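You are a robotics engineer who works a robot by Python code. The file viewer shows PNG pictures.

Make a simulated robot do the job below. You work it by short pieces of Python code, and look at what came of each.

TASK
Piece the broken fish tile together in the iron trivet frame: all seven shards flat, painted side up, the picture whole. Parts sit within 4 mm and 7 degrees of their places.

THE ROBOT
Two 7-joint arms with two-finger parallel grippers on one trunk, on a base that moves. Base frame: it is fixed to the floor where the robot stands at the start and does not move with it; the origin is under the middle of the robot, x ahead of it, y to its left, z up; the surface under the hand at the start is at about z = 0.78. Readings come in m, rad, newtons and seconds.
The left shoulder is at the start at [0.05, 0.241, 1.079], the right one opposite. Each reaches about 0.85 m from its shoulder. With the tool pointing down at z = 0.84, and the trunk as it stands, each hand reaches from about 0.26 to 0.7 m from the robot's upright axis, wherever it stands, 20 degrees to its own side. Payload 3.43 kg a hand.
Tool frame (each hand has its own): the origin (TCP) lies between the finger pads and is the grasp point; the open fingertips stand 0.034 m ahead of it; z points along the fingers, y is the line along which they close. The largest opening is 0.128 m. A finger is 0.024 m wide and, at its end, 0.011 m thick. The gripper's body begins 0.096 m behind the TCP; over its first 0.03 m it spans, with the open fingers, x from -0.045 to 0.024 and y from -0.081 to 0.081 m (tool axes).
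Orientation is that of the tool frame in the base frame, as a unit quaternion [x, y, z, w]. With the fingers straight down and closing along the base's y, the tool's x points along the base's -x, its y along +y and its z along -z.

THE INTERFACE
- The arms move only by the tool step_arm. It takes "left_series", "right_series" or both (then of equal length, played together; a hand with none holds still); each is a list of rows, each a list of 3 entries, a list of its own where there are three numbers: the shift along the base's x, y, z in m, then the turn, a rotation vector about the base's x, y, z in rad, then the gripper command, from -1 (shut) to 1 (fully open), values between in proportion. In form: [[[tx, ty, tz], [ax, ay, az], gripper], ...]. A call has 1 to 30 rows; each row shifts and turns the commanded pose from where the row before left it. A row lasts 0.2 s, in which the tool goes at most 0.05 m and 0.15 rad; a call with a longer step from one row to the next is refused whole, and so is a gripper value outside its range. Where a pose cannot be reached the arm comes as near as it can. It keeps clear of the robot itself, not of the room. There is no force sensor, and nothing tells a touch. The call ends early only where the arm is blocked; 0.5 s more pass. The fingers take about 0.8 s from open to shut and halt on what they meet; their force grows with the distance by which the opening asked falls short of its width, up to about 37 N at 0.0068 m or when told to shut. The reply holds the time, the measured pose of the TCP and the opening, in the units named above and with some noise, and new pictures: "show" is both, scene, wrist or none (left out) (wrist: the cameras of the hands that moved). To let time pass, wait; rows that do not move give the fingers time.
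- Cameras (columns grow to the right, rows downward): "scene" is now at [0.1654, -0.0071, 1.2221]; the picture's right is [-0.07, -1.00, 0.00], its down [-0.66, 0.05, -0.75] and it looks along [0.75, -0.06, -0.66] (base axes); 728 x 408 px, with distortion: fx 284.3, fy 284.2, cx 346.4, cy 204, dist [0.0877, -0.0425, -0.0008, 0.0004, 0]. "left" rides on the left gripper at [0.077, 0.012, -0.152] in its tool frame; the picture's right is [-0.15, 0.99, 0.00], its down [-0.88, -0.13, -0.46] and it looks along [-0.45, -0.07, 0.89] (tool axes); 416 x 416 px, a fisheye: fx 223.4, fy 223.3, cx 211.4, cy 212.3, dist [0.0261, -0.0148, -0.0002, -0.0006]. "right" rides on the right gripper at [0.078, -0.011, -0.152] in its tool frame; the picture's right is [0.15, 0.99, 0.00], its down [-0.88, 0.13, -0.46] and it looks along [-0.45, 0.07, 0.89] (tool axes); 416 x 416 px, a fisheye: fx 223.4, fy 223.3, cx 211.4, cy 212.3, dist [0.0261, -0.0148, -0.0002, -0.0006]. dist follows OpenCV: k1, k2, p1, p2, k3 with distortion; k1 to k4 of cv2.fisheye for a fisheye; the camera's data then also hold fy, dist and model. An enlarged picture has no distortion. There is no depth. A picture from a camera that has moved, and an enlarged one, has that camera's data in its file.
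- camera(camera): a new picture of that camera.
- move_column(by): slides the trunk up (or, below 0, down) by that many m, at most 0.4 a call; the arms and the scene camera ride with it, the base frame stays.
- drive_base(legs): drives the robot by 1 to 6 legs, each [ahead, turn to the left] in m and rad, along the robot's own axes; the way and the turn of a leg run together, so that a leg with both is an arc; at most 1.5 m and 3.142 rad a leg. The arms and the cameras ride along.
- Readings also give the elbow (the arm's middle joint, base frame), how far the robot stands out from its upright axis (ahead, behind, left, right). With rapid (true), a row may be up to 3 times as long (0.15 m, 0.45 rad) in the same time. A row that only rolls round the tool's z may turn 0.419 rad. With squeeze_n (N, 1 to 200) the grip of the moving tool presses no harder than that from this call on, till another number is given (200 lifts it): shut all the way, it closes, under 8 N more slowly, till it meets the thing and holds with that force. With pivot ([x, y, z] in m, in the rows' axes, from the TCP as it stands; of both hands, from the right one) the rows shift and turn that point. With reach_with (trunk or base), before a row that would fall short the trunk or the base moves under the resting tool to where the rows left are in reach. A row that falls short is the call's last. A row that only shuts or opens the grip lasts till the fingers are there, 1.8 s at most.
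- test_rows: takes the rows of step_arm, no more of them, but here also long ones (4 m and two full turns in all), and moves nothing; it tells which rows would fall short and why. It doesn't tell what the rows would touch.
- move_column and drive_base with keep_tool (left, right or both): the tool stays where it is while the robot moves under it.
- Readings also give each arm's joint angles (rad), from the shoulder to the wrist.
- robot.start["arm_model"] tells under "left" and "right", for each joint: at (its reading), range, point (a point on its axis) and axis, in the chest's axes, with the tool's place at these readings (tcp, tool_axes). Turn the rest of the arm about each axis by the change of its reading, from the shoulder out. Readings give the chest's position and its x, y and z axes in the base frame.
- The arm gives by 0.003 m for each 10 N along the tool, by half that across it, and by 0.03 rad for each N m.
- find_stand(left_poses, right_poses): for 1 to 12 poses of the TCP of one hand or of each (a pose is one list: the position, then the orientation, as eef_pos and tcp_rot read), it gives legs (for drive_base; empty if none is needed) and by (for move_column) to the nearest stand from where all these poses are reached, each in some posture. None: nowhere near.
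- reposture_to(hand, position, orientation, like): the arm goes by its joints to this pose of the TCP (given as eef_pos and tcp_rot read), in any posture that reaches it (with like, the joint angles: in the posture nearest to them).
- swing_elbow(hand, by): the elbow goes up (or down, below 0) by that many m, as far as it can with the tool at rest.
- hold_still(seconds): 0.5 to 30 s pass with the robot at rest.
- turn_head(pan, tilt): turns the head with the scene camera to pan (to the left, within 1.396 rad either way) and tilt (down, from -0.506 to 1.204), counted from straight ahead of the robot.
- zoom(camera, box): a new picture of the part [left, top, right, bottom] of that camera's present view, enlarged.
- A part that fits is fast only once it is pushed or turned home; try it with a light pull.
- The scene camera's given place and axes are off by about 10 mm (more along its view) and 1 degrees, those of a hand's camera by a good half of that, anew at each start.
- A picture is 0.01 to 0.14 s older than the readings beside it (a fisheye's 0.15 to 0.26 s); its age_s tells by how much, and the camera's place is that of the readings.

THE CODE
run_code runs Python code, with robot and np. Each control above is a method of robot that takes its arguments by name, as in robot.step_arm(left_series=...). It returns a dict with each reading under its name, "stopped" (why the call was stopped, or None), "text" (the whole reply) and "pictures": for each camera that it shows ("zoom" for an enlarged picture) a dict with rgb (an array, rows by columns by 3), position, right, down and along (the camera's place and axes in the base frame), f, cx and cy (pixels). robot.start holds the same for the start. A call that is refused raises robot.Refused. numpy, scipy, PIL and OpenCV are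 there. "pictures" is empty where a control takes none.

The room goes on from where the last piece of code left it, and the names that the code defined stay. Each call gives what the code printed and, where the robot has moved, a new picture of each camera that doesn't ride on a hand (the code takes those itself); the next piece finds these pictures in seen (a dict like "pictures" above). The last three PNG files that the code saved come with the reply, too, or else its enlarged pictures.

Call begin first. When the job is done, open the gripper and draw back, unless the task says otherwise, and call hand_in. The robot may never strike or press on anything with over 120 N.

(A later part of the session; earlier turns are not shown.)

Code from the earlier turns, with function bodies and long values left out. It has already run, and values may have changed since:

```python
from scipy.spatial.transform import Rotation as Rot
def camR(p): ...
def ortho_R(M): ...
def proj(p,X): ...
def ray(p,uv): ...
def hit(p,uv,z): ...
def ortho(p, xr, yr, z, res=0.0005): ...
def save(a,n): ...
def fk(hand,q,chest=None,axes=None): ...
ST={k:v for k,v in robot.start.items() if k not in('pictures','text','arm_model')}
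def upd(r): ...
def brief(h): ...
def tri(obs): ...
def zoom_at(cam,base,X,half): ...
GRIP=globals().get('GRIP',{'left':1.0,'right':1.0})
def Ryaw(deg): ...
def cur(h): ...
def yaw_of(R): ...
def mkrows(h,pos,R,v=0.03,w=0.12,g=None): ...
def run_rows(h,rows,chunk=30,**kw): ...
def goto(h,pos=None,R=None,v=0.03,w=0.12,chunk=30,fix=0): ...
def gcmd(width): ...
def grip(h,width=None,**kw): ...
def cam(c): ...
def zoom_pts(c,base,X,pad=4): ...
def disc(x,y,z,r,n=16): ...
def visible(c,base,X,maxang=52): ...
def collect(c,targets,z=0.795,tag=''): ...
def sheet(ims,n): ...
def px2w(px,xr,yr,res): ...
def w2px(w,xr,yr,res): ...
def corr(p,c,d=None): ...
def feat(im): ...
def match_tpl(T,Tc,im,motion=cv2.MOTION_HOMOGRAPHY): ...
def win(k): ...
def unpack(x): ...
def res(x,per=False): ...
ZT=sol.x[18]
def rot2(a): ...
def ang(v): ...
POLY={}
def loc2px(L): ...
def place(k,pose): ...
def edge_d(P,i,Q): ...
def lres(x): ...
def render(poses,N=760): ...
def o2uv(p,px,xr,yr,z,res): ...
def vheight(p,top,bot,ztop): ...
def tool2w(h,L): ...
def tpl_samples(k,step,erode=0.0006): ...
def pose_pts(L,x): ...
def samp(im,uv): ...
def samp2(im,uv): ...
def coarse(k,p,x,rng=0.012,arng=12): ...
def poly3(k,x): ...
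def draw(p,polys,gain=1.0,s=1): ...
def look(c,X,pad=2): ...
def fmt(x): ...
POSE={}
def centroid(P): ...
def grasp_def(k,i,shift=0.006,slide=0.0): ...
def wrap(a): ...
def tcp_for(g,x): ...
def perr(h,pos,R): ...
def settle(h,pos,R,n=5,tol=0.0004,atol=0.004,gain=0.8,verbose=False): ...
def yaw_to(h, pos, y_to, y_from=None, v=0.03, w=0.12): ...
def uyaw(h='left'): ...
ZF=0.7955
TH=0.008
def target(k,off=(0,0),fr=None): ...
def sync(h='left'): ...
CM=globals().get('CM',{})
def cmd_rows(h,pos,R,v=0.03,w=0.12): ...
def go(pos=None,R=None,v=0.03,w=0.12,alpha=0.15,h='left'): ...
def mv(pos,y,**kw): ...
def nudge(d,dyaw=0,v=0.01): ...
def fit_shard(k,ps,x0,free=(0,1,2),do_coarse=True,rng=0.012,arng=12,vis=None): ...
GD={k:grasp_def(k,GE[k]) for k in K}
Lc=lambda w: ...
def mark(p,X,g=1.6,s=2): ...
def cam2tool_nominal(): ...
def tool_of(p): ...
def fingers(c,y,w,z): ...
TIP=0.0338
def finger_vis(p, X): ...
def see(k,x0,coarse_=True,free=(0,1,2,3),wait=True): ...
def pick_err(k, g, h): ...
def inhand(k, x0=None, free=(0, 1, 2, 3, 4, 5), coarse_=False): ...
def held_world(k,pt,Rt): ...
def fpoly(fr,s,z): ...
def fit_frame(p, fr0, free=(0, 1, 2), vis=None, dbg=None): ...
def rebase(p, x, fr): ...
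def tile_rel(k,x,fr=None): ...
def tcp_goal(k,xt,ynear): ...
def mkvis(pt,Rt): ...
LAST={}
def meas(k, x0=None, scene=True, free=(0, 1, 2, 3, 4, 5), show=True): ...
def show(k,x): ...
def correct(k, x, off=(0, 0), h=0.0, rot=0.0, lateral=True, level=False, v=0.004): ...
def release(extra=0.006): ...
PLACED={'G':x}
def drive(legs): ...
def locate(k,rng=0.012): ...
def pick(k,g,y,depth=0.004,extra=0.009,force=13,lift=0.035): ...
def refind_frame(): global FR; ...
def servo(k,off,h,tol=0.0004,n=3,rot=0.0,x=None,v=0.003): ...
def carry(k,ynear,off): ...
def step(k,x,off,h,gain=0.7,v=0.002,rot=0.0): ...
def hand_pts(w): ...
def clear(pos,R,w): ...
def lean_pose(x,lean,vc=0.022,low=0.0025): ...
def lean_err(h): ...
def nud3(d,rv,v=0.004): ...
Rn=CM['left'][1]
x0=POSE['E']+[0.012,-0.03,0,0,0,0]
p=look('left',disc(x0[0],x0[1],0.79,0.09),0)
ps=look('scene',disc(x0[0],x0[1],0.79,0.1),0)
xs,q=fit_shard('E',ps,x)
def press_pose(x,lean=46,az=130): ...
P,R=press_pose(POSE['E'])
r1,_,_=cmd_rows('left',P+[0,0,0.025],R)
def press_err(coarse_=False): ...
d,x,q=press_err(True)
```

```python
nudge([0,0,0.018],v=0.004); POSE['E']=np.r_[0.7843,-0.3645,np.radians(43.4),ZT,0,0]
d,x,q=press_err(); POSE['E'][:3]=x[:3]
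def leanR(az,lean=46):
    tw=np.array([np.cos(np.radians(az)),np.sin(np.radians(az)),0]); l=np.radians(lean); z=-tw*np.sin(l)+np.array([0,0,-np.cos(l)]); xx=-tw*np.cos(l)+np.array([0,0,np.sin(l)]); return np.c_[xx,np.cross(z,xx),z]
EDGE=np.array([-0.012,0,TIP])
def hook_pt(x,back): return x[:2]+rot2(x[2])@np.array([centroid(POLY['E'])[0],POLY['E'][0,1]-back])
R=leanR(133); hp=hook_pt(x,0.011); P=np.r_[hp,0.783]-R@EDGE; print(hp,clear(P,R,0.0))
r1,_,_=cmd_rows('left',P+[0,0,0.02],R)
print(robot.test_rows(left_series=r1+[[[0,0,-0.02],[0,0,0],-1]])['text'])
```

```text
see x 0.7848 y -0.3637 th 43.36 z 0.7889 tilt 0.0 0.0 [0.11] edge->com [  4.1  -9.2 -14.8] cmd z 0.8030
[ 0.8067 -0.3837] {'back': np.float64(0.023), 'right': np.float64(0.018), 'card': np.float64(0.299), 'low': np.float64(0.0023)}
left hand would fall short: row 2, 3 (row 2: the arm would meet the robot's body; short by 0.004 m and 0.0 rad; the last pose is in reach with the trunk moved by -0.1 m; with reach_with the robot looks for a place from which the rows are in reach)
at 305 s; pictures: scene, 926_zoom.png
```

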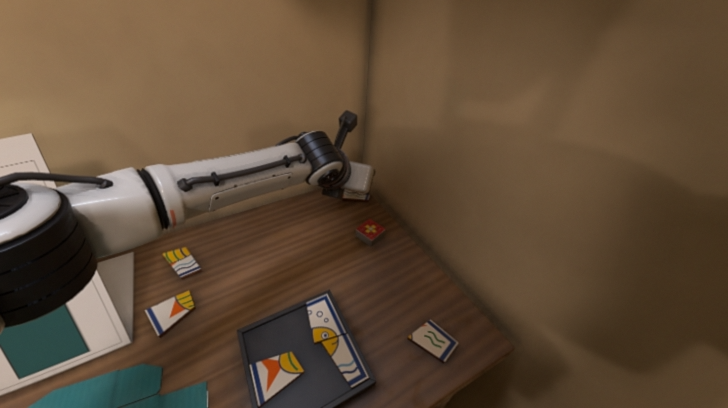

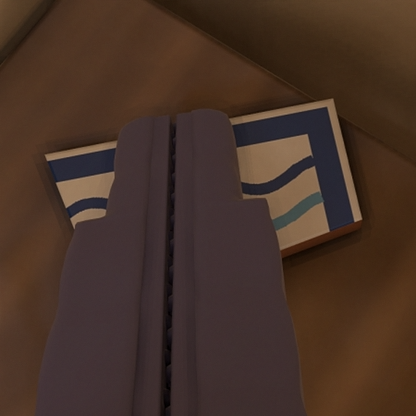

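```python
R=leanR(133,42)
go(CM['left'][0]+[-0.02,0.03,0.04],None,v=0.015); go((0.68,-0.17,0.90),R,v=0.02)
drive([[0,-0.15]]); print(ST['chest axes'])
upd(robot.turn_head(pan=-0.15,tilt=0.7))
P=np.r_[hp,0.783]-R@EDGE; print(hp,clear(P,R,0.0))
go((0.70,-0.2,0.89),R,v=0.02); go((0.72,-0.25,0.87),R,v=0.02); brief('left')
r1,_,_=cmd_rows('left',P+[0,0,0.02],R)
print(robot.test_rows(left_series=r1+[[[0,0,-0.02],[0,0,0],-1]])['text'])
```

```text
left pos [0.648, -0.2411, 0.8994] yaw 124.3 z [ 0.378 -0.554 -0.741] w 0.0002 q [1.681, 0.45, -1.705, 1.939, 0.962, -1.08, -1.976] elb [0.6447, 0.1742, 1.1061] out [0.615, 0.28, 0.416, 0.306] base [0.186, 0.001, -0.448] chest [0.1877, 0.0002, 1.0791]
[[0.9011, -0.4337, 0.0], [0.4337, 0.9011, 0.0], [0.0, 0.0, 1.0]]
[ 0.8067 -0.3837] {'back': np.float64(0.022), 'right': np.float64(0.017), 'card': np.float64(0.306), 'low': np.float64(0.0023)}
left pos [0.7192, -0.2482, 0.8696] yaw 132.7 z [ 0.453 -0.494 -0.742] w 0.0002 q [1.611, 0.408, -1.73, 1.714, 0.916, -1.038, -1.981] elb [0.6414, 0.1635, 1.089] out [0.621, 0.28, 0.406, 0.306] base [0.186, 0.001, -0.448] chest [0.1876, 0.0003, 1.0791]
every row is in reach
at 313 s; pictures: scene
```

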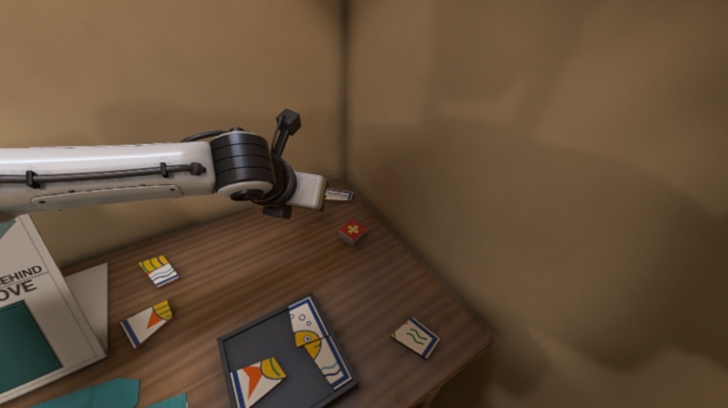

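```python
def edge_go(e,R,**kw): return go(np.array(e)-R@EDGE,R,**kw)
edge_go((0.765,-0.34,0.82),R,v=0.015); edge_go((0.783,-0.362,0.803),R,v=0.008)
d,x,q=press_err(); print(q)
def hook_err(back,h):
    d,x,q=press_err(); cw=x[:2]+rot2(x[2])@centroid(POLY['E']); e=np.r_[cw,x[3]]-d
    t=np.r_[hook_pt(x,back),x[3]-TH+h]; print('   to hook',((t-e)*1000).round(1)); return t-e,x,q
dd,x,q=hook_err(0.010,0.016); POSE['E'][:3]=x[:3]
nudge(dd,v=0.005)
dd,x,q=hook_err(0.010,0.0025); brief('left')
save(draw(look('left',disc(0.80,-0.375,0.79,0.07),0),[poly3('E',x)],2,2),'t.png')
```

```text
see x 0.7844 y -0.3640 th 43.42 z 0.7884 tilt 0.0 0.0 [0.12] edge->com [  2.8  -1.6 -14.6] cmd z 0.8031
[0.12]
  see x 0.7846 y -0.3641 th 43.43 z 0.7881 tilt 0.0 0.0 [0.12] edge->com [  2.9  -1.6 -15. ] cmd z 0.8031
   to hook [ 22.4 -22.3  -7. ]
  see x 0.7846 y -0.3642 th 43.40 z 0.7887 tilt 0.0 0.0 [0.11] edge->com [-20.7  21.6  -6.4] cmd z 0.7961
   to hook [ -1.2   1.  -11.9]
left pos [0.7983, -0.3737, 0.8294] yaw 133.2 z [ 0.457 -0.487 -0.744] w 0.0002 q [1.468, -0.082, -1.672, 0.768, 1.119, -0.813, -2.445] elb [0.5921, 0.0247, 1.0431] out [0.745, 0.28, 0.296, 0.306] base [0.186, 0.001, -0.448] chest [0.1877, 0.0003, 1.0791]
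at 320 s; pictures: scene, t.png
```

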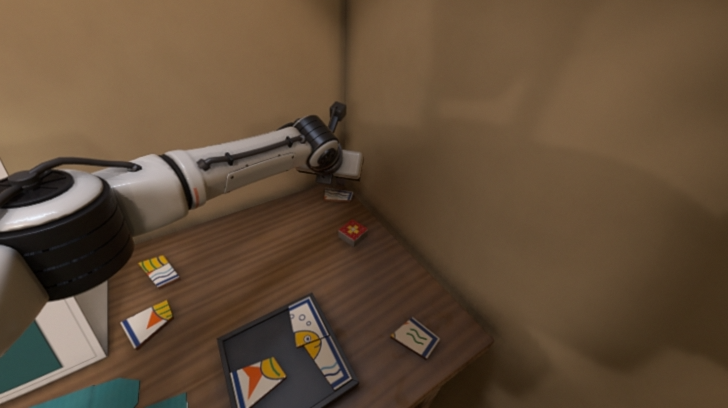

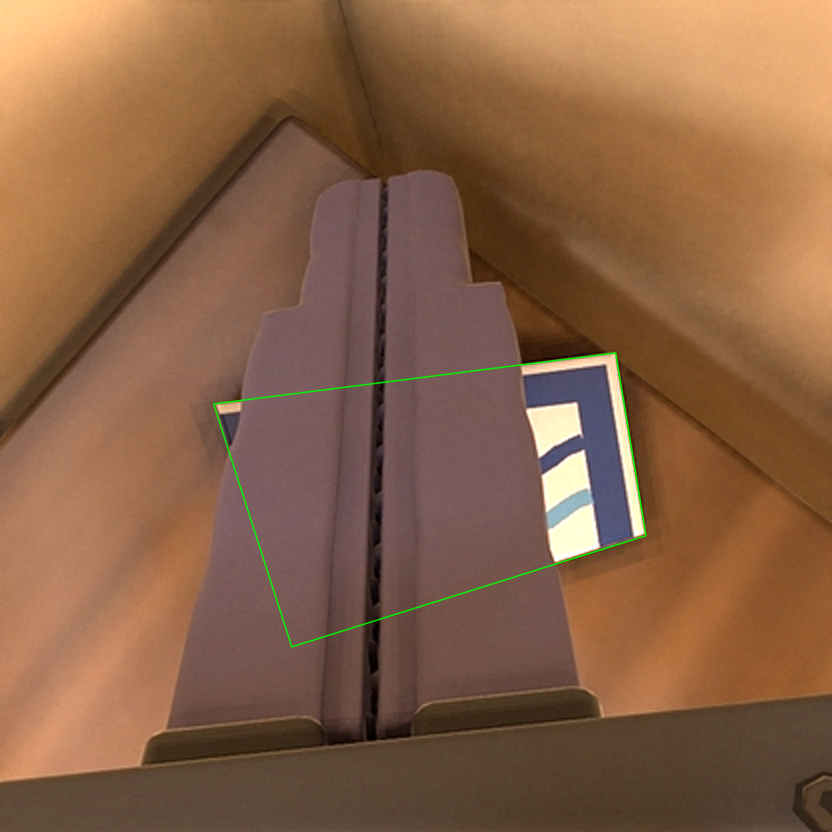

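```python
nudge(dd,v=0.003)
dd,x,q=hook_err(0.010,0.0025)
def dirv(a): return np.array([np.cos(np.radians(a)),np.sin(np.radians(a)),0])
nudge(dirv(133)*0.03,v=0.003); upd(robot.hold_still(seconds=0.5))
def track_E(x0):
    ps=look('scene',poly3('E',x0),12); vis=mkvis(*cur('left'))
    pl=look('left',disc(x0[0],x0[1],0.79,0.07),0)
    x,q=fit_shard('E',ps,x0,rng=0.012,arng=15); print('  E',fmt(x),q)
    save(draw(pl,[poly3('E',x)],2,2),'t.png'); save(draw(ps,[poly3('E',x)],2,1),'t2.png'); return x
x=track_E(POSE['E']+np.r_[dirv(133)[:2]*0.025,0,0,0,0])
```

```text
see x 0.7862 y -0.3643 th 43.29 z 0.7887 tilt 0.0 0.0 [0.1] edge->com [-18.6  21.1   5.2] cmd z 0.7842
   to hook [ 0.9  0.4 -0.3]
  E x 0.7665 y -0.3489 th 43.42 z 0.7881 tilt 0.0 0.0 [0.16]
at 324 s; pictures: scene, t.png, t2.png
```

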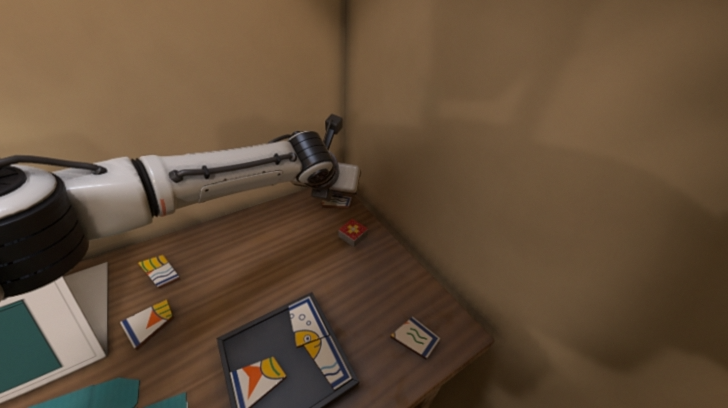

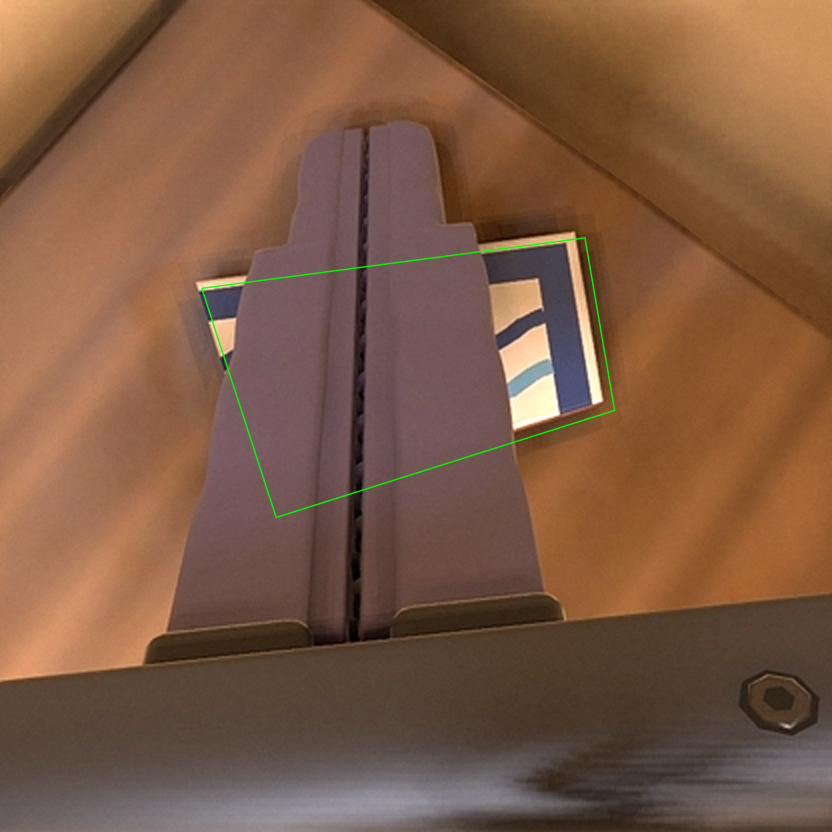

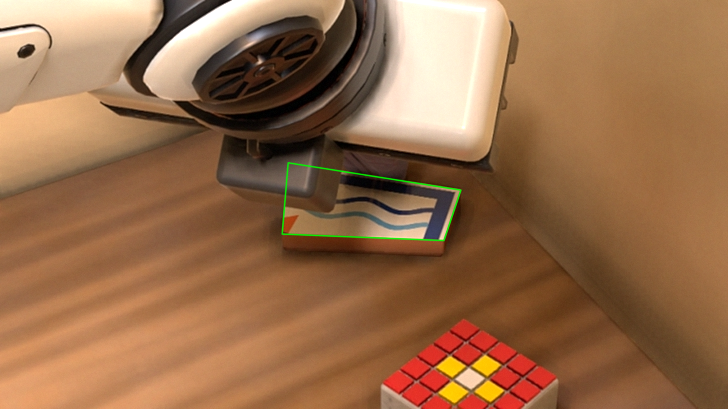

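```python
def pull(az0,az1,dist,n):
    e=CM['left'][0]+CM['left'][1]@EDGE; com=e+dirv(az0)*0.024; P0_,R0_=CM['left']; rows=[]; Pp,Rp=P0_,R0_
    for i in range(1,n+1):
        az=az0+(az1-az0)*i/n; com=com+dirv(az0+(az1-az0)*(i-.5)/n)*dist/n
        Rn=Rot.from_euler('z',az-az0,degrees=True).as_matrix()@R0_; Pn=com-dirv(az)*0.024-Rn@EDGE
        rows.append([(Pn-Pp).tolist(),Rot.from_matrix(Rn@Rp.T).as_rotvec().tolist(),GRIP['left']]); Pp,Rp=Pn,Rn
    t=robot.test_rows(left_series=rows)['text']
    if 'every row' not in t: raise RuntimeError(t)
    run_rows('left',rows); CM['left']=[Pp,Rp]; upd(robot.hold_still(seconds=0.5)); brief('left'); return com
com=pull(133,110,0.04,12)
x=track_E(np.r_[com[:2],np.radians(20),ZT,0,0])
```

```text
left pos [0.751, -0.3195, 0.8186] yaw 109.9 z [ 0.229 -0.635 -0.738] w 0.0002 q [1.47, 0.26, -1.693, 1.23, 1.306, -0.682, -2.815] elb [0.6364, 0.1195, 1.0448] out [0.678, 0.28, 0.368, 0.305] base [0.186, 0.001, -0.448] chest [0.1871, 0.0006, 1.0778]
  E x 0.7458 y -0.3141 th 20.48 z 0.7881 tilt 0.0 0.0 [0.24]
at 327 s; pictures: scene, t.png, t2.png
```

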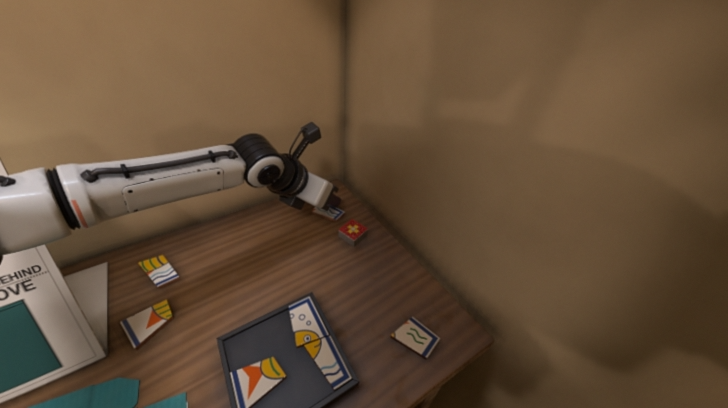

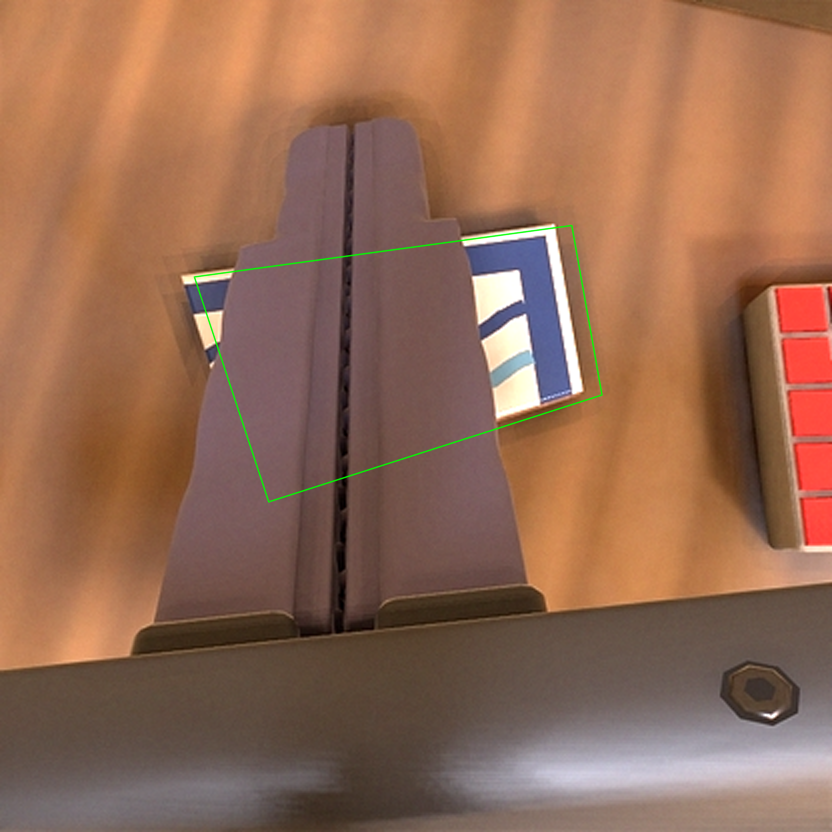

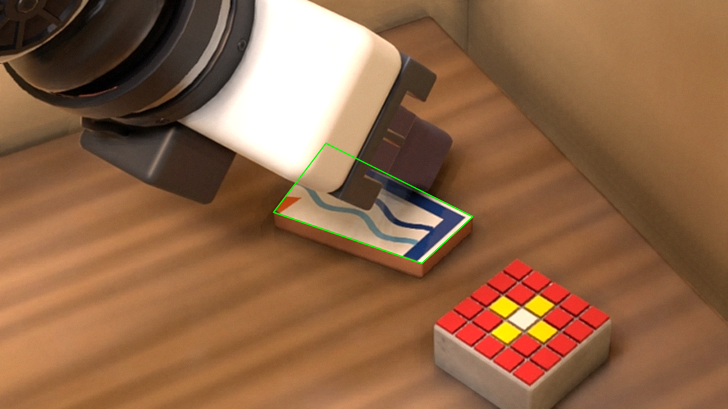

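```python
com=pull(110,110,0.06,15)
com=pull(110,122,0.08,20)
nudge(-dirv(122)*0.004+[0,0,0.004]); nudge([0,0,0.05],v=0.01)
go((0.66,-0.12,0.93),-225,v=0.02); mv((0.62,-0.02,0.97),-150); brief('left')
POSE['E']=np.r_[com[:2],np.radians(32),ZT,0,0]; upd(robot.turn_head(pan=-0.05,tilt=0.9)); locate('E')
```

```text
left pos [0.73, -0.2633, 0.8163] yaw 110.0 z [ 0.231 -0.633 -0.739] w 0.0002 q [1.484, 0.459, -1.723, 1.532, 1.164, -0.691, -2.644] elb [0.6443, 0.1821, 1.0524] out [0.634, 0.28, 0.426, 0.306] base [0.186, 0.001, -0.448] chest [0.1873, 0.001, 1.0786]
left pos [0.6965, -0.1895, 0.8183] yaw 122.1 z [ 0.356 -0.57  -0.74 ] w 0.0002 q [1.447, 0.653, -1.703, 1.918, 0.808, -0.906, -2.166] elb [0.6439, 0.2399, 1.0441] out [0.614, 0.28, 0.475, 0.306] base [0.186, 0.001, -0.448] chest [0.1873, 0.001, 1.0786]
left pos [0.6195, -0.0202, 0.9699] yaw -150.0 z [ 0.006  0.002 -1.   ] w 0.0002 q [1.995, 0.754, -1.663, 1.941, 1.925, -1.649, -0.981] elb [0.6192, 0.2795, 1.1735] out [0.614, 0.28, 0.499, 0.307] base [0.186, 0.001, -0.448] chest [0.1874, 0.0001, 1.0794]
  locate E x 0.6894 y -0.1857 th 32.00 z 0.7881 tilt 0.0 0.0 [0.06] moved [-1.7 -4.   0. ]
at 344 s; pictures: scene, 984_zoom.png
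```

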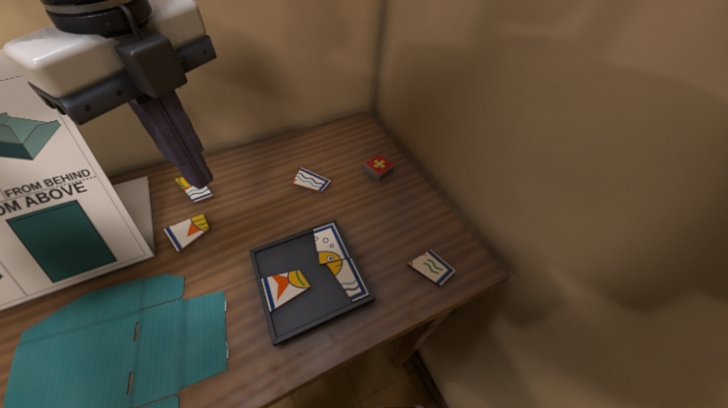

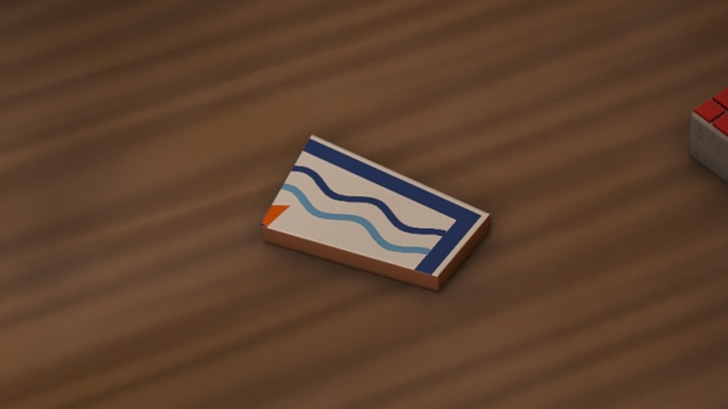

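```python
GD['E']=grasp_def('E',1,shift=0.001); print(GD['E'],tcp_for(GD['E'],POSE['E']))
x=pick('E',GD['E'],-58,depth=0.0035); brief('left')
```

```text
{'c': array([0.002 , 0.0008]), 'n': array([-1.    , -0.0029]), 'w': np.float64(0.06968594480813803), 'span': (np.float64(0.007184460980323201), np.float64(0.031184460980323202), np.float64(0.03150282361958186), np.float64(0.042591011114838845), np.float64(-0.0003450738468869063))} (array([ 0.6906, -0.1839]), np.float64(122.16993920703311))
  see x 0.6901 y -0.1849 th 32.05 z 0.7880 tilt 0.0 0.0 [0.1] | d [  1.2   0.4 -20. ] dyaw 0.14 tip above top 23.0 tilt [ 0.   -0.08]
  see x 0.6909 y -0.1852 th 32.05 z 0.7870 tilt 0.0 0.0 [0.1] | d [-0.4  0.8 -0.2] dyaw 0.17 tip above top 3.2 tilt [-0.08 -0.14]
  see x 0.6903 y -0.1857 th 31.96 z 0.7873 tilt 0.0 0.0 [0.1] | d [ 0.1 -0.5 -0.1] dyaw -0.32 tip above top -3.4 tilt [-0.09 -0.09]
  width 0.0686 expected 0.0697
  held: tool pos [-1.07 -1.7  30.6 ] depth 3.2 tilt in tool [-0.  -0.1] ang 90.34 [0.11] w 0.0686 | world x 0.6906 y -0.1853 th 32.12 z 0.7872 tilt 0.0 0.0
  held: tool pos [-1.05 -1.71 30.63] depth 3.2 tilt in tool [ 0.  -0.3] ang 90.26 [0.11] w 0.0686 | world x 0.6906 y -0.1859 th 32.22 z 0.8217 tilt 0.1 -0.3
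  held: tool pos [-1.07 -1.72 30.66] depth 3.1 tilt in tool [-0.  -0.1] ang 90.38 [0.11] w 0.0686 | world x 0.6905 y -0.1860 th 32.08 z 0.8216 tilt 0.0 0.0
left pos [0.6916, -0.1832, 0.8535] yaw -57.4 z [ 0.001 -0.003 -1.   ] w 0.0686 q [1.778, 0.213, -1.874, 1.241, 1.85, -1.396, 0.419] elb [0.6267, 0.107, 1.1395] out [0.614, 0.28, 0.358, 0.306] base [0.186, 0.001, -0.448] chest [0.1864, -0.0004, 1.0772]
at 356 s; pictures: scene, t.png
```

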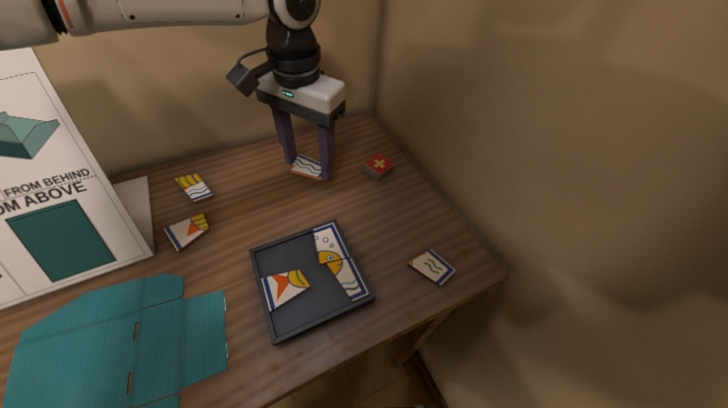

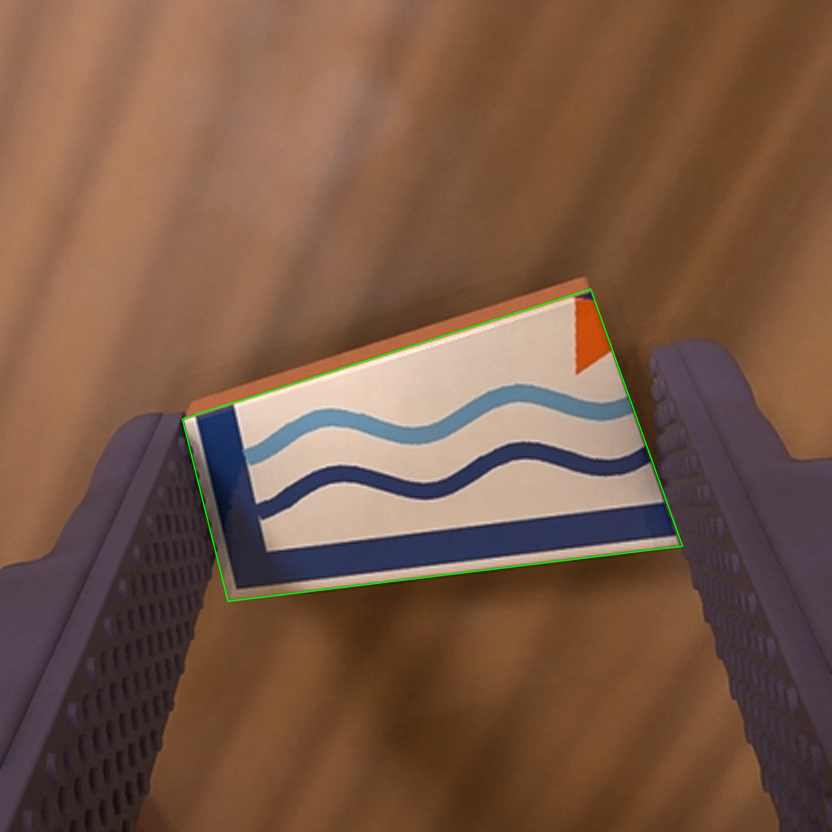

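```python
mv((0.66,-0.18,0.875),-70,v=0.015); mv((0.54,-0.19,0.875),-170,v=0.02)
drive([[0,0.45]]); drive([[-0.05,0]]); print(ST['chest axes'])
x,p=inhand('E',free=(0,1,2,3))
upd(robot.turn_head(pan=-0.3,tilt=1.03))
mv((0.56,0.03,0.875),-150); refind_frame()
off=(0.003,0.0002)
carry('E',-184,off)
x=meas('E'); x=step('E',x,off,0.0105,gain=1); x=step('E',x,off,0.0105); show('E',x)
```

```text
left pos [0.5869, -0.0168, 0.8742] yaw -144.0 z [-0.001  0.002 -1.   ] w 0.0686 q [1.791, 0.176, -1.714, 1.677, 1.777, -1.45, -1.045] elb [0.5377, 0.2792, 1.1414] out [0.615, 0.28, 0.329, 0.307] base [0.1844, 0.0006, 0.008] chest [0.1869, 0.001, 1.0785]
left pos [0.5378, -0.0171, 0.8745] yaw -143.9 z [-0.001  0.002 -1.   ] w 0.0686 q [1.791, 0.178, -1.714, 1.677, 1.777, -1.45, -1.045] elb [0.4862, 0.2799, 1.1432] out [0.615, 0.28, 0.329, 0.307] base [0.1388, -0.0005, 0.0] chest [0.1365, 0.0001, 1.0787]
[[1.0, 0.0037, 0.0], [-0.0037, 1.0, 0.0], [0.0, 0.0, 1.0]]
  held: tool pos [-0.89 -1.73 30.22] depth 3.6 tilt in tool [-0.1 -0.2] ang 90.32 [0.15] w 0.0686 | world x 0.5366 y -0.0155 th -54.28 z 0.8441 tilt 0.1 -0.0
  frame [ 0.5077 -0.1039 -1.6378] moved [-0.1 -0.2  0.9] ([69, 69, 0, 68], 0.13)
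left pos [0.4662, -0.0728, 0.8536] yaw 176.7 z [-0.002 -0.002 -1.   ] w 0.0686 q [1.731, 0.009, -1.681, 1.761, 1.71, -1.433, -1.473] elb [0.4924, 0.2258, 1.1254] out [0.615, 0.28, 0.293, 0.307] base [0.1388, -0.0005, 0.0] chest [0.1378, 0.0, 1.0793]
  E uv [3.15 1.68] rot 0.09 dz 19.3 tilt [-0.5 -0.1] [0.34, 0.14] | tipz 0.8204 frame [ 1.2  0.2 -2.3 -1.4] ([47, 69, 7, 53], 0.05) ([0, 28, 0, 10], 0.06)
  E uv [ 2.76 -1.86] rot 0.08 dz 11.0 tilt [-0.5 -0.1] [0.35, 0.15] | tipz 0.8119 frame [-0.4  0.5 -1.2 -0.3] ([55, 69, 20, 51], 0.06) ([0, 22, 0, 6], 0.06)
  E uv [ 3.08 -0.03] rot 0.08 dz 10.3 tilt [-0.5 -0.1] [0.35, 0.14] | tipz 0.8113 frame [ 1.3  0.8 -1.2 -0.5] ([51, 69, 8, 51], 0.05) ([0, 23, 0, 7], 0.07)
at 375 s; pictures: scene, t.png, t2.png
```

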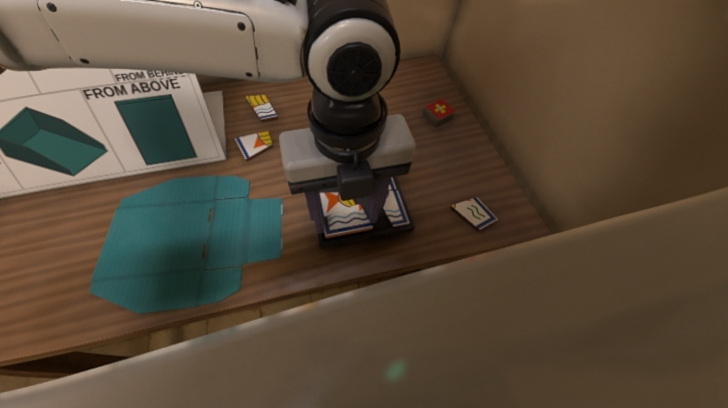

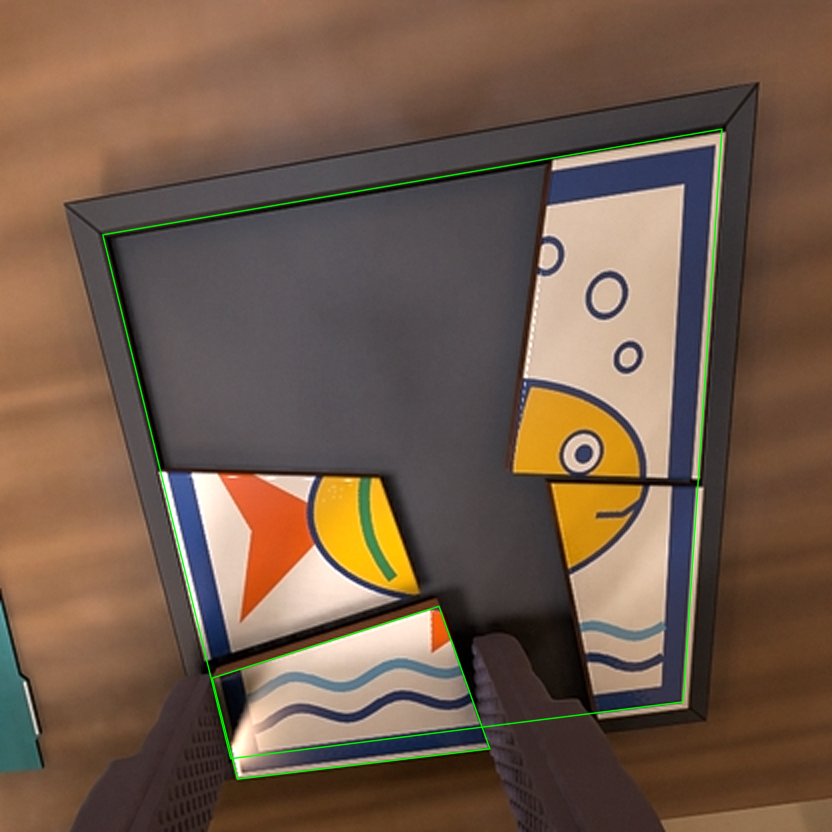

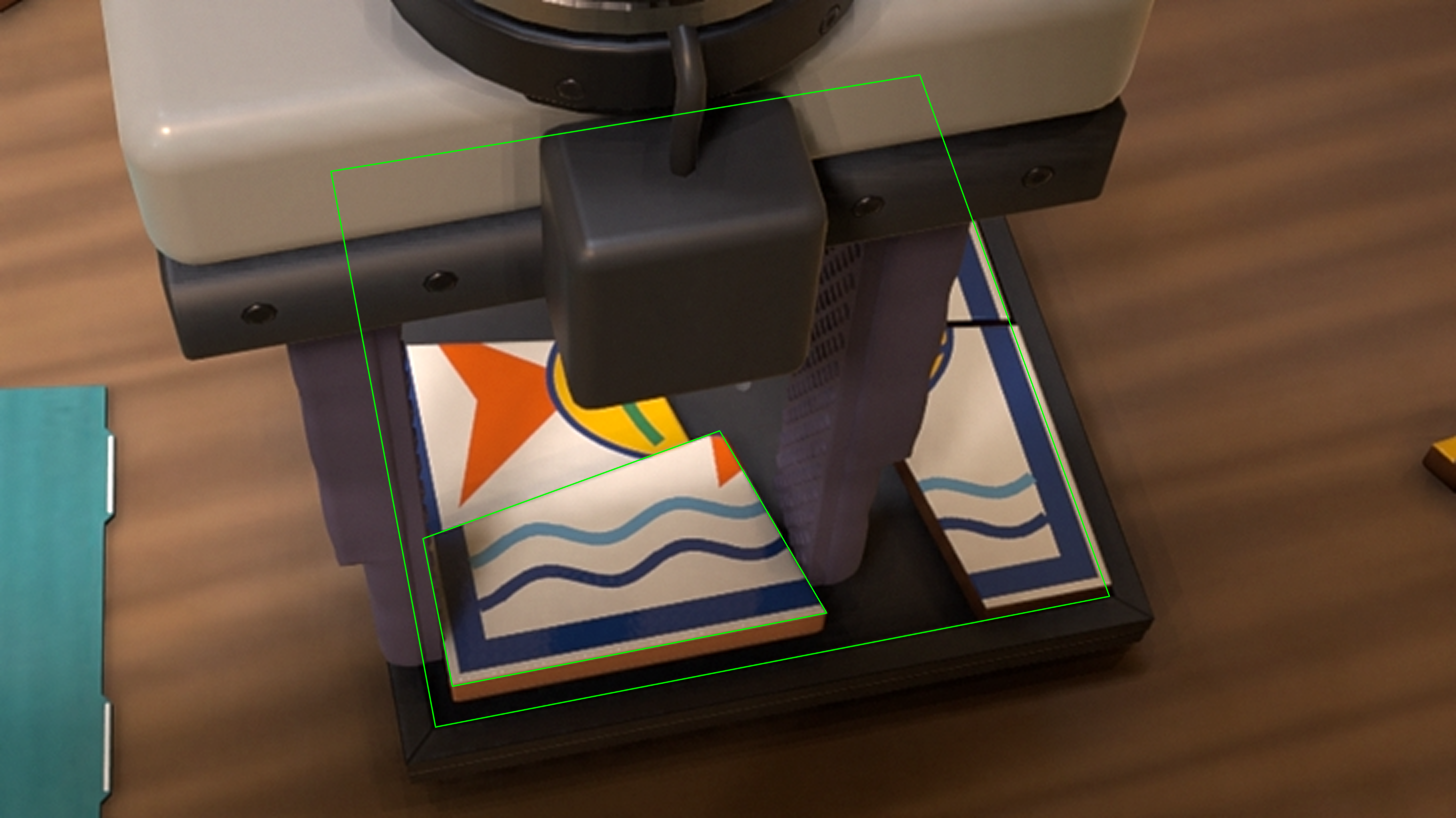

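```python
x=step('E',x,(0.0025,0.0),0.0062,gain=0.5)
x=step('E',x,(0.002,0.0),0.0022,gain=0.5)
if tile_rel('E',x)[2]<3.2:
    x=step('E',x,(-0.0004,-0.0004),0.0018,gain=0.9)
show('E',x)
```

```text
E uv [ 2.95 -0.02] rot 0.05 dz 4.8 tilt [-0.5 -0.1] [0.35, 0.15] | tipz 0.8057 frame [ 1.8  0.4 -1.3 -1.2] ([54, 69, 47, 52], 0.05) ([0, 20, 0, 6], 0.07)
  E uv [ 2.1  -0.66] rot 0.03 dz 3.2 tilt [-0.4 -0.1] [0.36, 0.15] | tipz 0.8041 frame [ 0.6  0.8 -2.4 -0.5] ([53, 69, 47, 52], 0.06) ([0, 19, 0, 5], 0.04)
at 378 s; pictures: scene, t.png, t2.png
```

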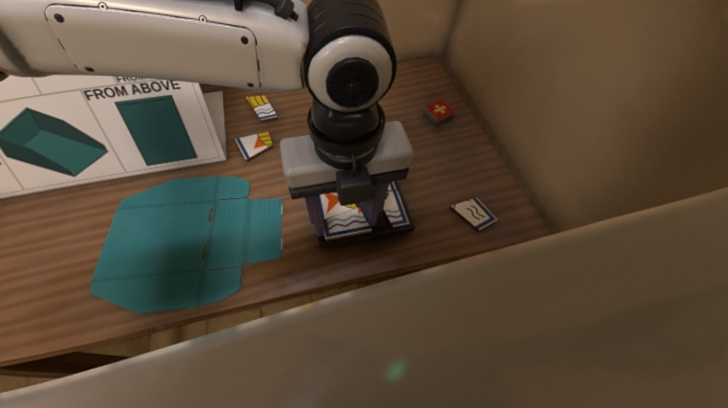

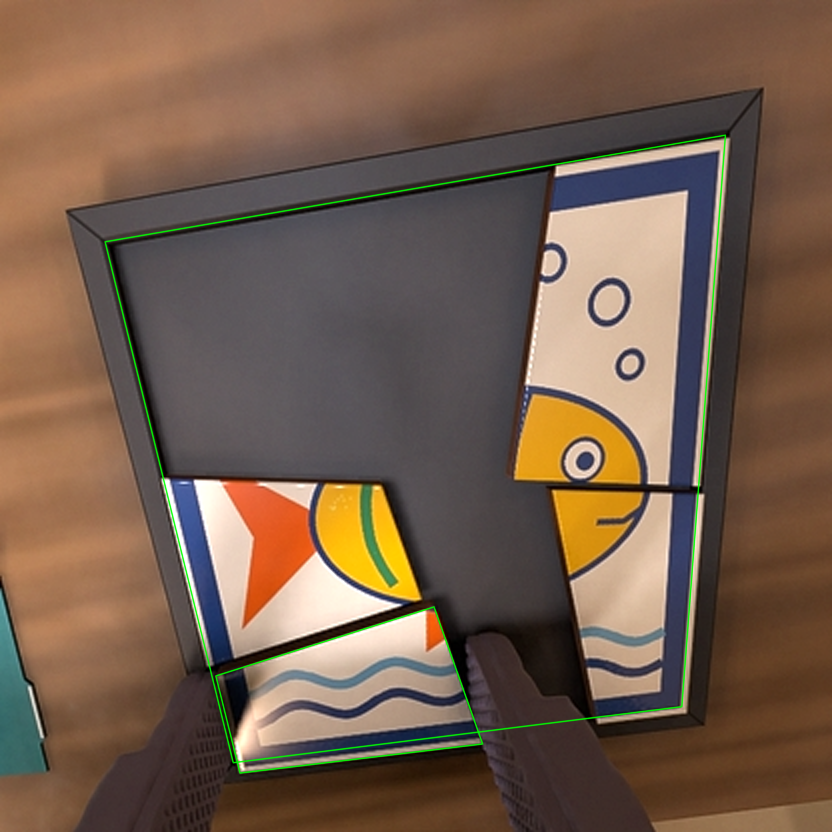

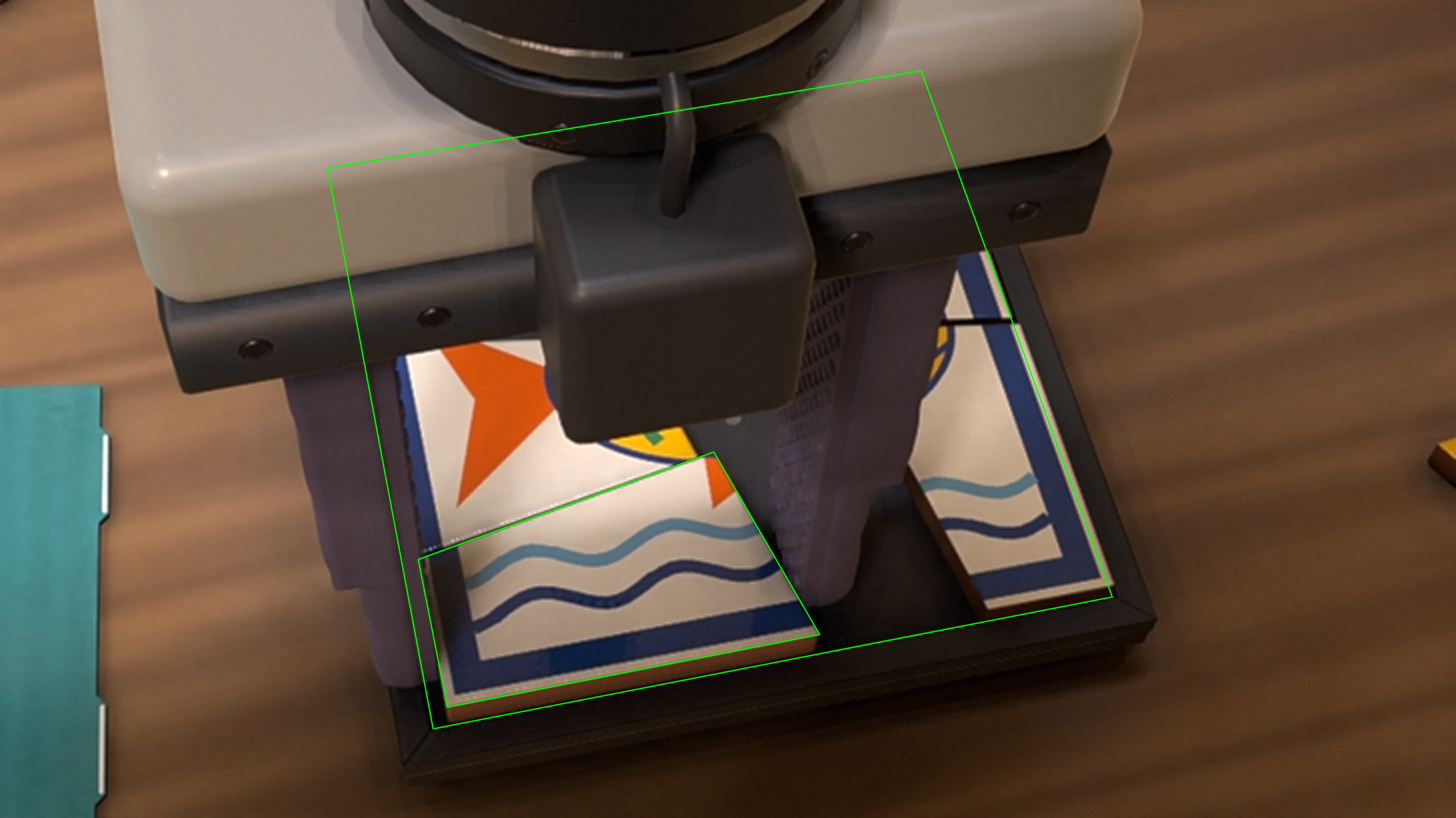

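```python
x=step('E',x,(0.0012,-0.0002),0.0019,gain=0.7)
x=step('E',x,(-0.0003,-0.0003),0.0013,gain=0.8)
x=servo('E',(-0.0003,-0.0003),0.0012,tol=0.0005,x=x,n=1); show('E',x)
```

```text
E uv [ 2.18 -0.71] rot 0.03 dz 2.1 tilt [-0.4 -0.1] [0.35, 0.15] | tipz 0.8031 frame [ 0.4  0.6  0.2 -0.2] ([56, 69, 47, 52], 0.05) ([0, 19, 0, 5], 0.04)
  E uv [-0.67 -0.13] rot -0.43 dz 1.2 tilt [-0.5 -0.1] [0.41, 0.16] | tipz 0.8022 frame [ 1.3 -0.2  0.5 -0.7] ([56, 69, 48, 51], 0.06) ([0, 19, 0, 5], 0.04)
at 380 s; pictures: scene, t.png, t2.png
```

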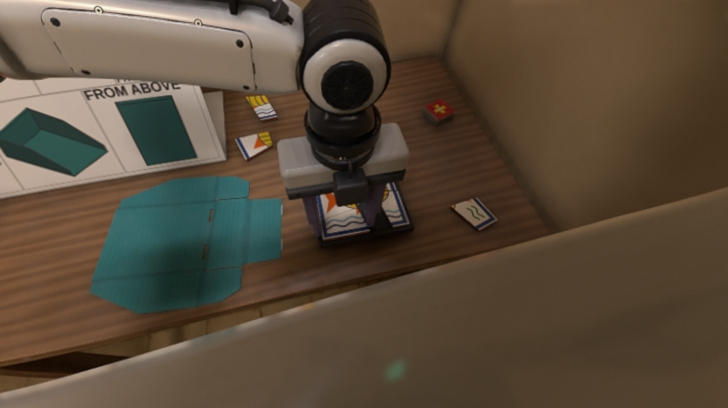

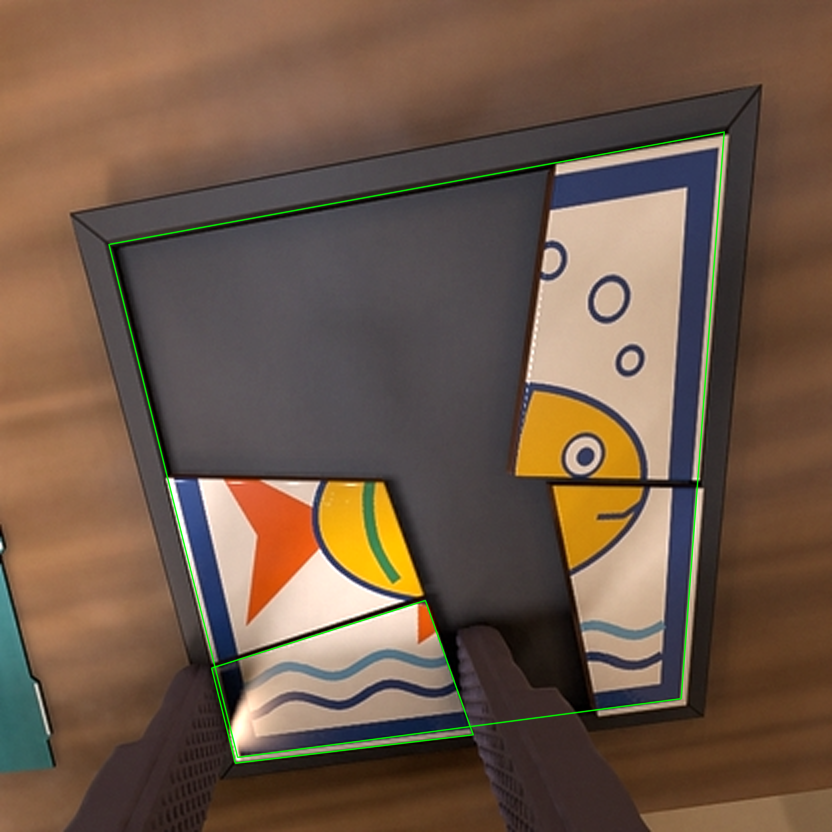

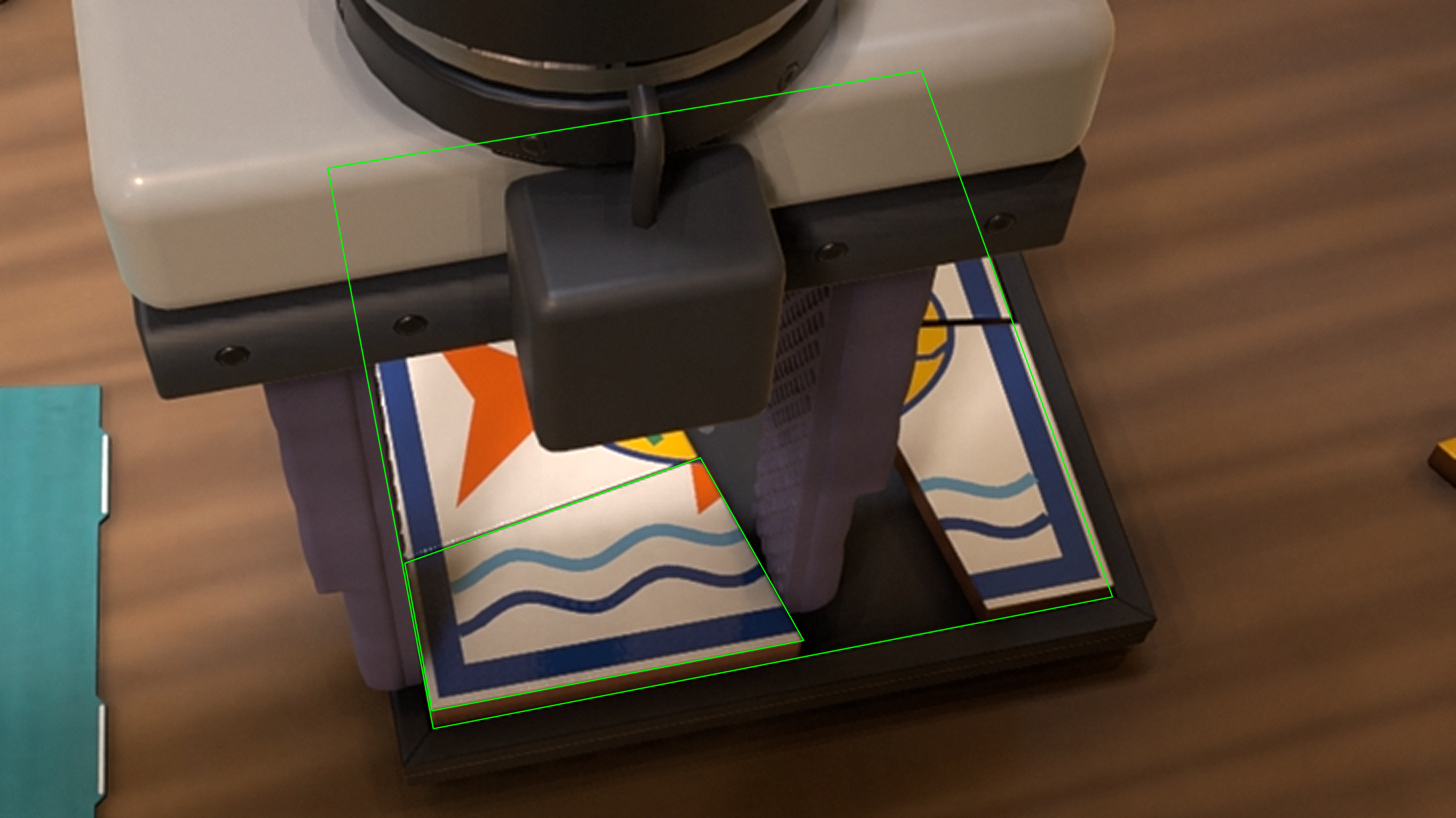

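```python
print(release()); nudge([0,0,0.03],v=0.008); x[3]=ZF+TH; PLACED['E']=meas('E',x)
mv((0.5,-0.02,0.95),-170)
locate('F'); GD['F']=grasp_def('F',1); c,y=tcp_for(GD['F'],POSE['F']); print(c,y,clear(np.r_[c,0.818],Ryaw(y),0.055))
mv((0.45,-0.2,0.92),-167); brief('left')
x=pick('F',GD['F'],-167,depth=0.0035); brief('left')
```

```text
0.0744
  E uv [-0.56  0.06] rot -0.23 dz -0.3 tilt [-0.4  0.1] [0.14, 0.1] | tipz 0.8309 frame [ 0.7 -0.3 -0.5 -0.2] ([44, 69, 46, 58], 0.08) ([0, 32, 0, 13], 0.08)
  locate F x 0.4322 y -0.2822 th 103.13 z 0.7881 tilt 0.0 0.0 [0.05] moved [-0.  -0.2  0.3]
[ 0.4273 -0.2829] -166.863059784445 {'back': np.float64(0.306), 'right': np.float64(0.03), 'card': np.float64(0.382), 'low': np.float64(0.0042)}
  large error [ 6.8 33.5  5.6] [ 0.21  0.14 -0.83]
left pos [0.4568, -0.1665, 0.9256] yaw -167.8 z [-0.002  0.004 -1.   ] w 0.0744 q [1.88, -0.297, -1.585, 1.367, 1.885, -1.532, -1.276] elb [0.4609, 0.1338, 1.1694] out [0.615, 0.28, 0.305, 0.306] base [0.1388, -0.0005, 0.0] chest [0.1365, -0.0003, 1.0778]
  large error [ 31.  116.7  34.4] [ 0.21  0.14 -0.96]
  large error [ 30.7 115.4  80. ] [ 0.21  0.14 -0.96]
  see x 0.4332 y -0.2814 th 103.18 z 0.7869 tilt 0.0 0.0 [0.05] | d [ -29.7 -114.7  -99.8] dyaw 0.95 tip above top 102.8 tilt [-0.1   0.19]
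  large error [ 55.8 212.8 167.7] [ 0.18  0.12 -1.77]
  see x 0.4331 y -0.2814 th 103.18 z 0.7869 tilt 0.0 0.0 [0.04] | d [ -29.6 -114.7  -99.7] dyaw 0.96 tip above top 102.7 tilt [-0.1   0.19]
  large error [ 85.4 327.5 267.4] [ 0.18  0.12 -2.73]
  see x 0.4331 y -0.2814 th 103.18 z 0.7869 tilt 0.0 0.0 [0.04] | d [ -29.6 -114.7  -99.8] dyaw 0.95 tip above top 102.8 tilt [-0.1   0.19]
  large error [115.  442.2 373.7] [ 0.18  0.12 -3.68]
  see x 0.4331 y -0.2814 th 103.18 z 0.7869 tilt 0.0 0.0 [0.05] | d [ -29.6 -114.7 -106.2] dyaw 0.96 tip above top 102.7 tilt [-0.1   0.19]
  large error [144.7 557.  479.9] [ 0.18  0.12 -4.16]
  see x 0.4331 y -0.2814 th 103.18 z 0.7869 tilt 0.0 0.0 [0.04] | d [ -29.6 -114.7 -106.2] dyaw 0.95 tip above top 102.7 tilt [-0.1   0.19]
  large error [174.3 671.7 586.1] [ 0.18  0.13 -4.64]
  see x 0.4331 y -0.2814 th 103.18 z 0.7869 tilt 0.0 0.0 [0.05] | d [ -29.6 -114.7 -106.3] dyaw 0.96 tip above top 102.8 tilt [-0.1   0.19]
  large error [204.  786.4 692.4] [ 0.18  0.13 -5.12]
  width 0.0 expected 0.0433
  held: tool pos [-48.37 106.66 136.68] depth -102.9 tilt in tool [-0.1 -0.2] ang -90.95 [0.05] w 0.0 | world x 0.4331 y -0.2815 th 103.17 z 0.7864 tilt 0.0 0.0
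  large error [204.1 786.8 683.2] [ 0.05  0.22 -5.12]
Traceback (most recent call last):
  File "code63", line 6, in <module>
    x=pick('F',GD['F'],-167,depth=0.0035); brief('left')
  File "code32", line 13, in inhand
    x,p,q=see(k,x0,coarse_,free,False); pt,Rt=tool_of(p)
          ~~~^^^^^^^^^^^^^^^^^^^^^^^^^
RuntimeError: poor fit [0.75] x 0.4475 y -0.2667 th 104.80 z 0.8310 tilt 11.2 -9.1
at 401 s; pictures: scene, bad.png
```

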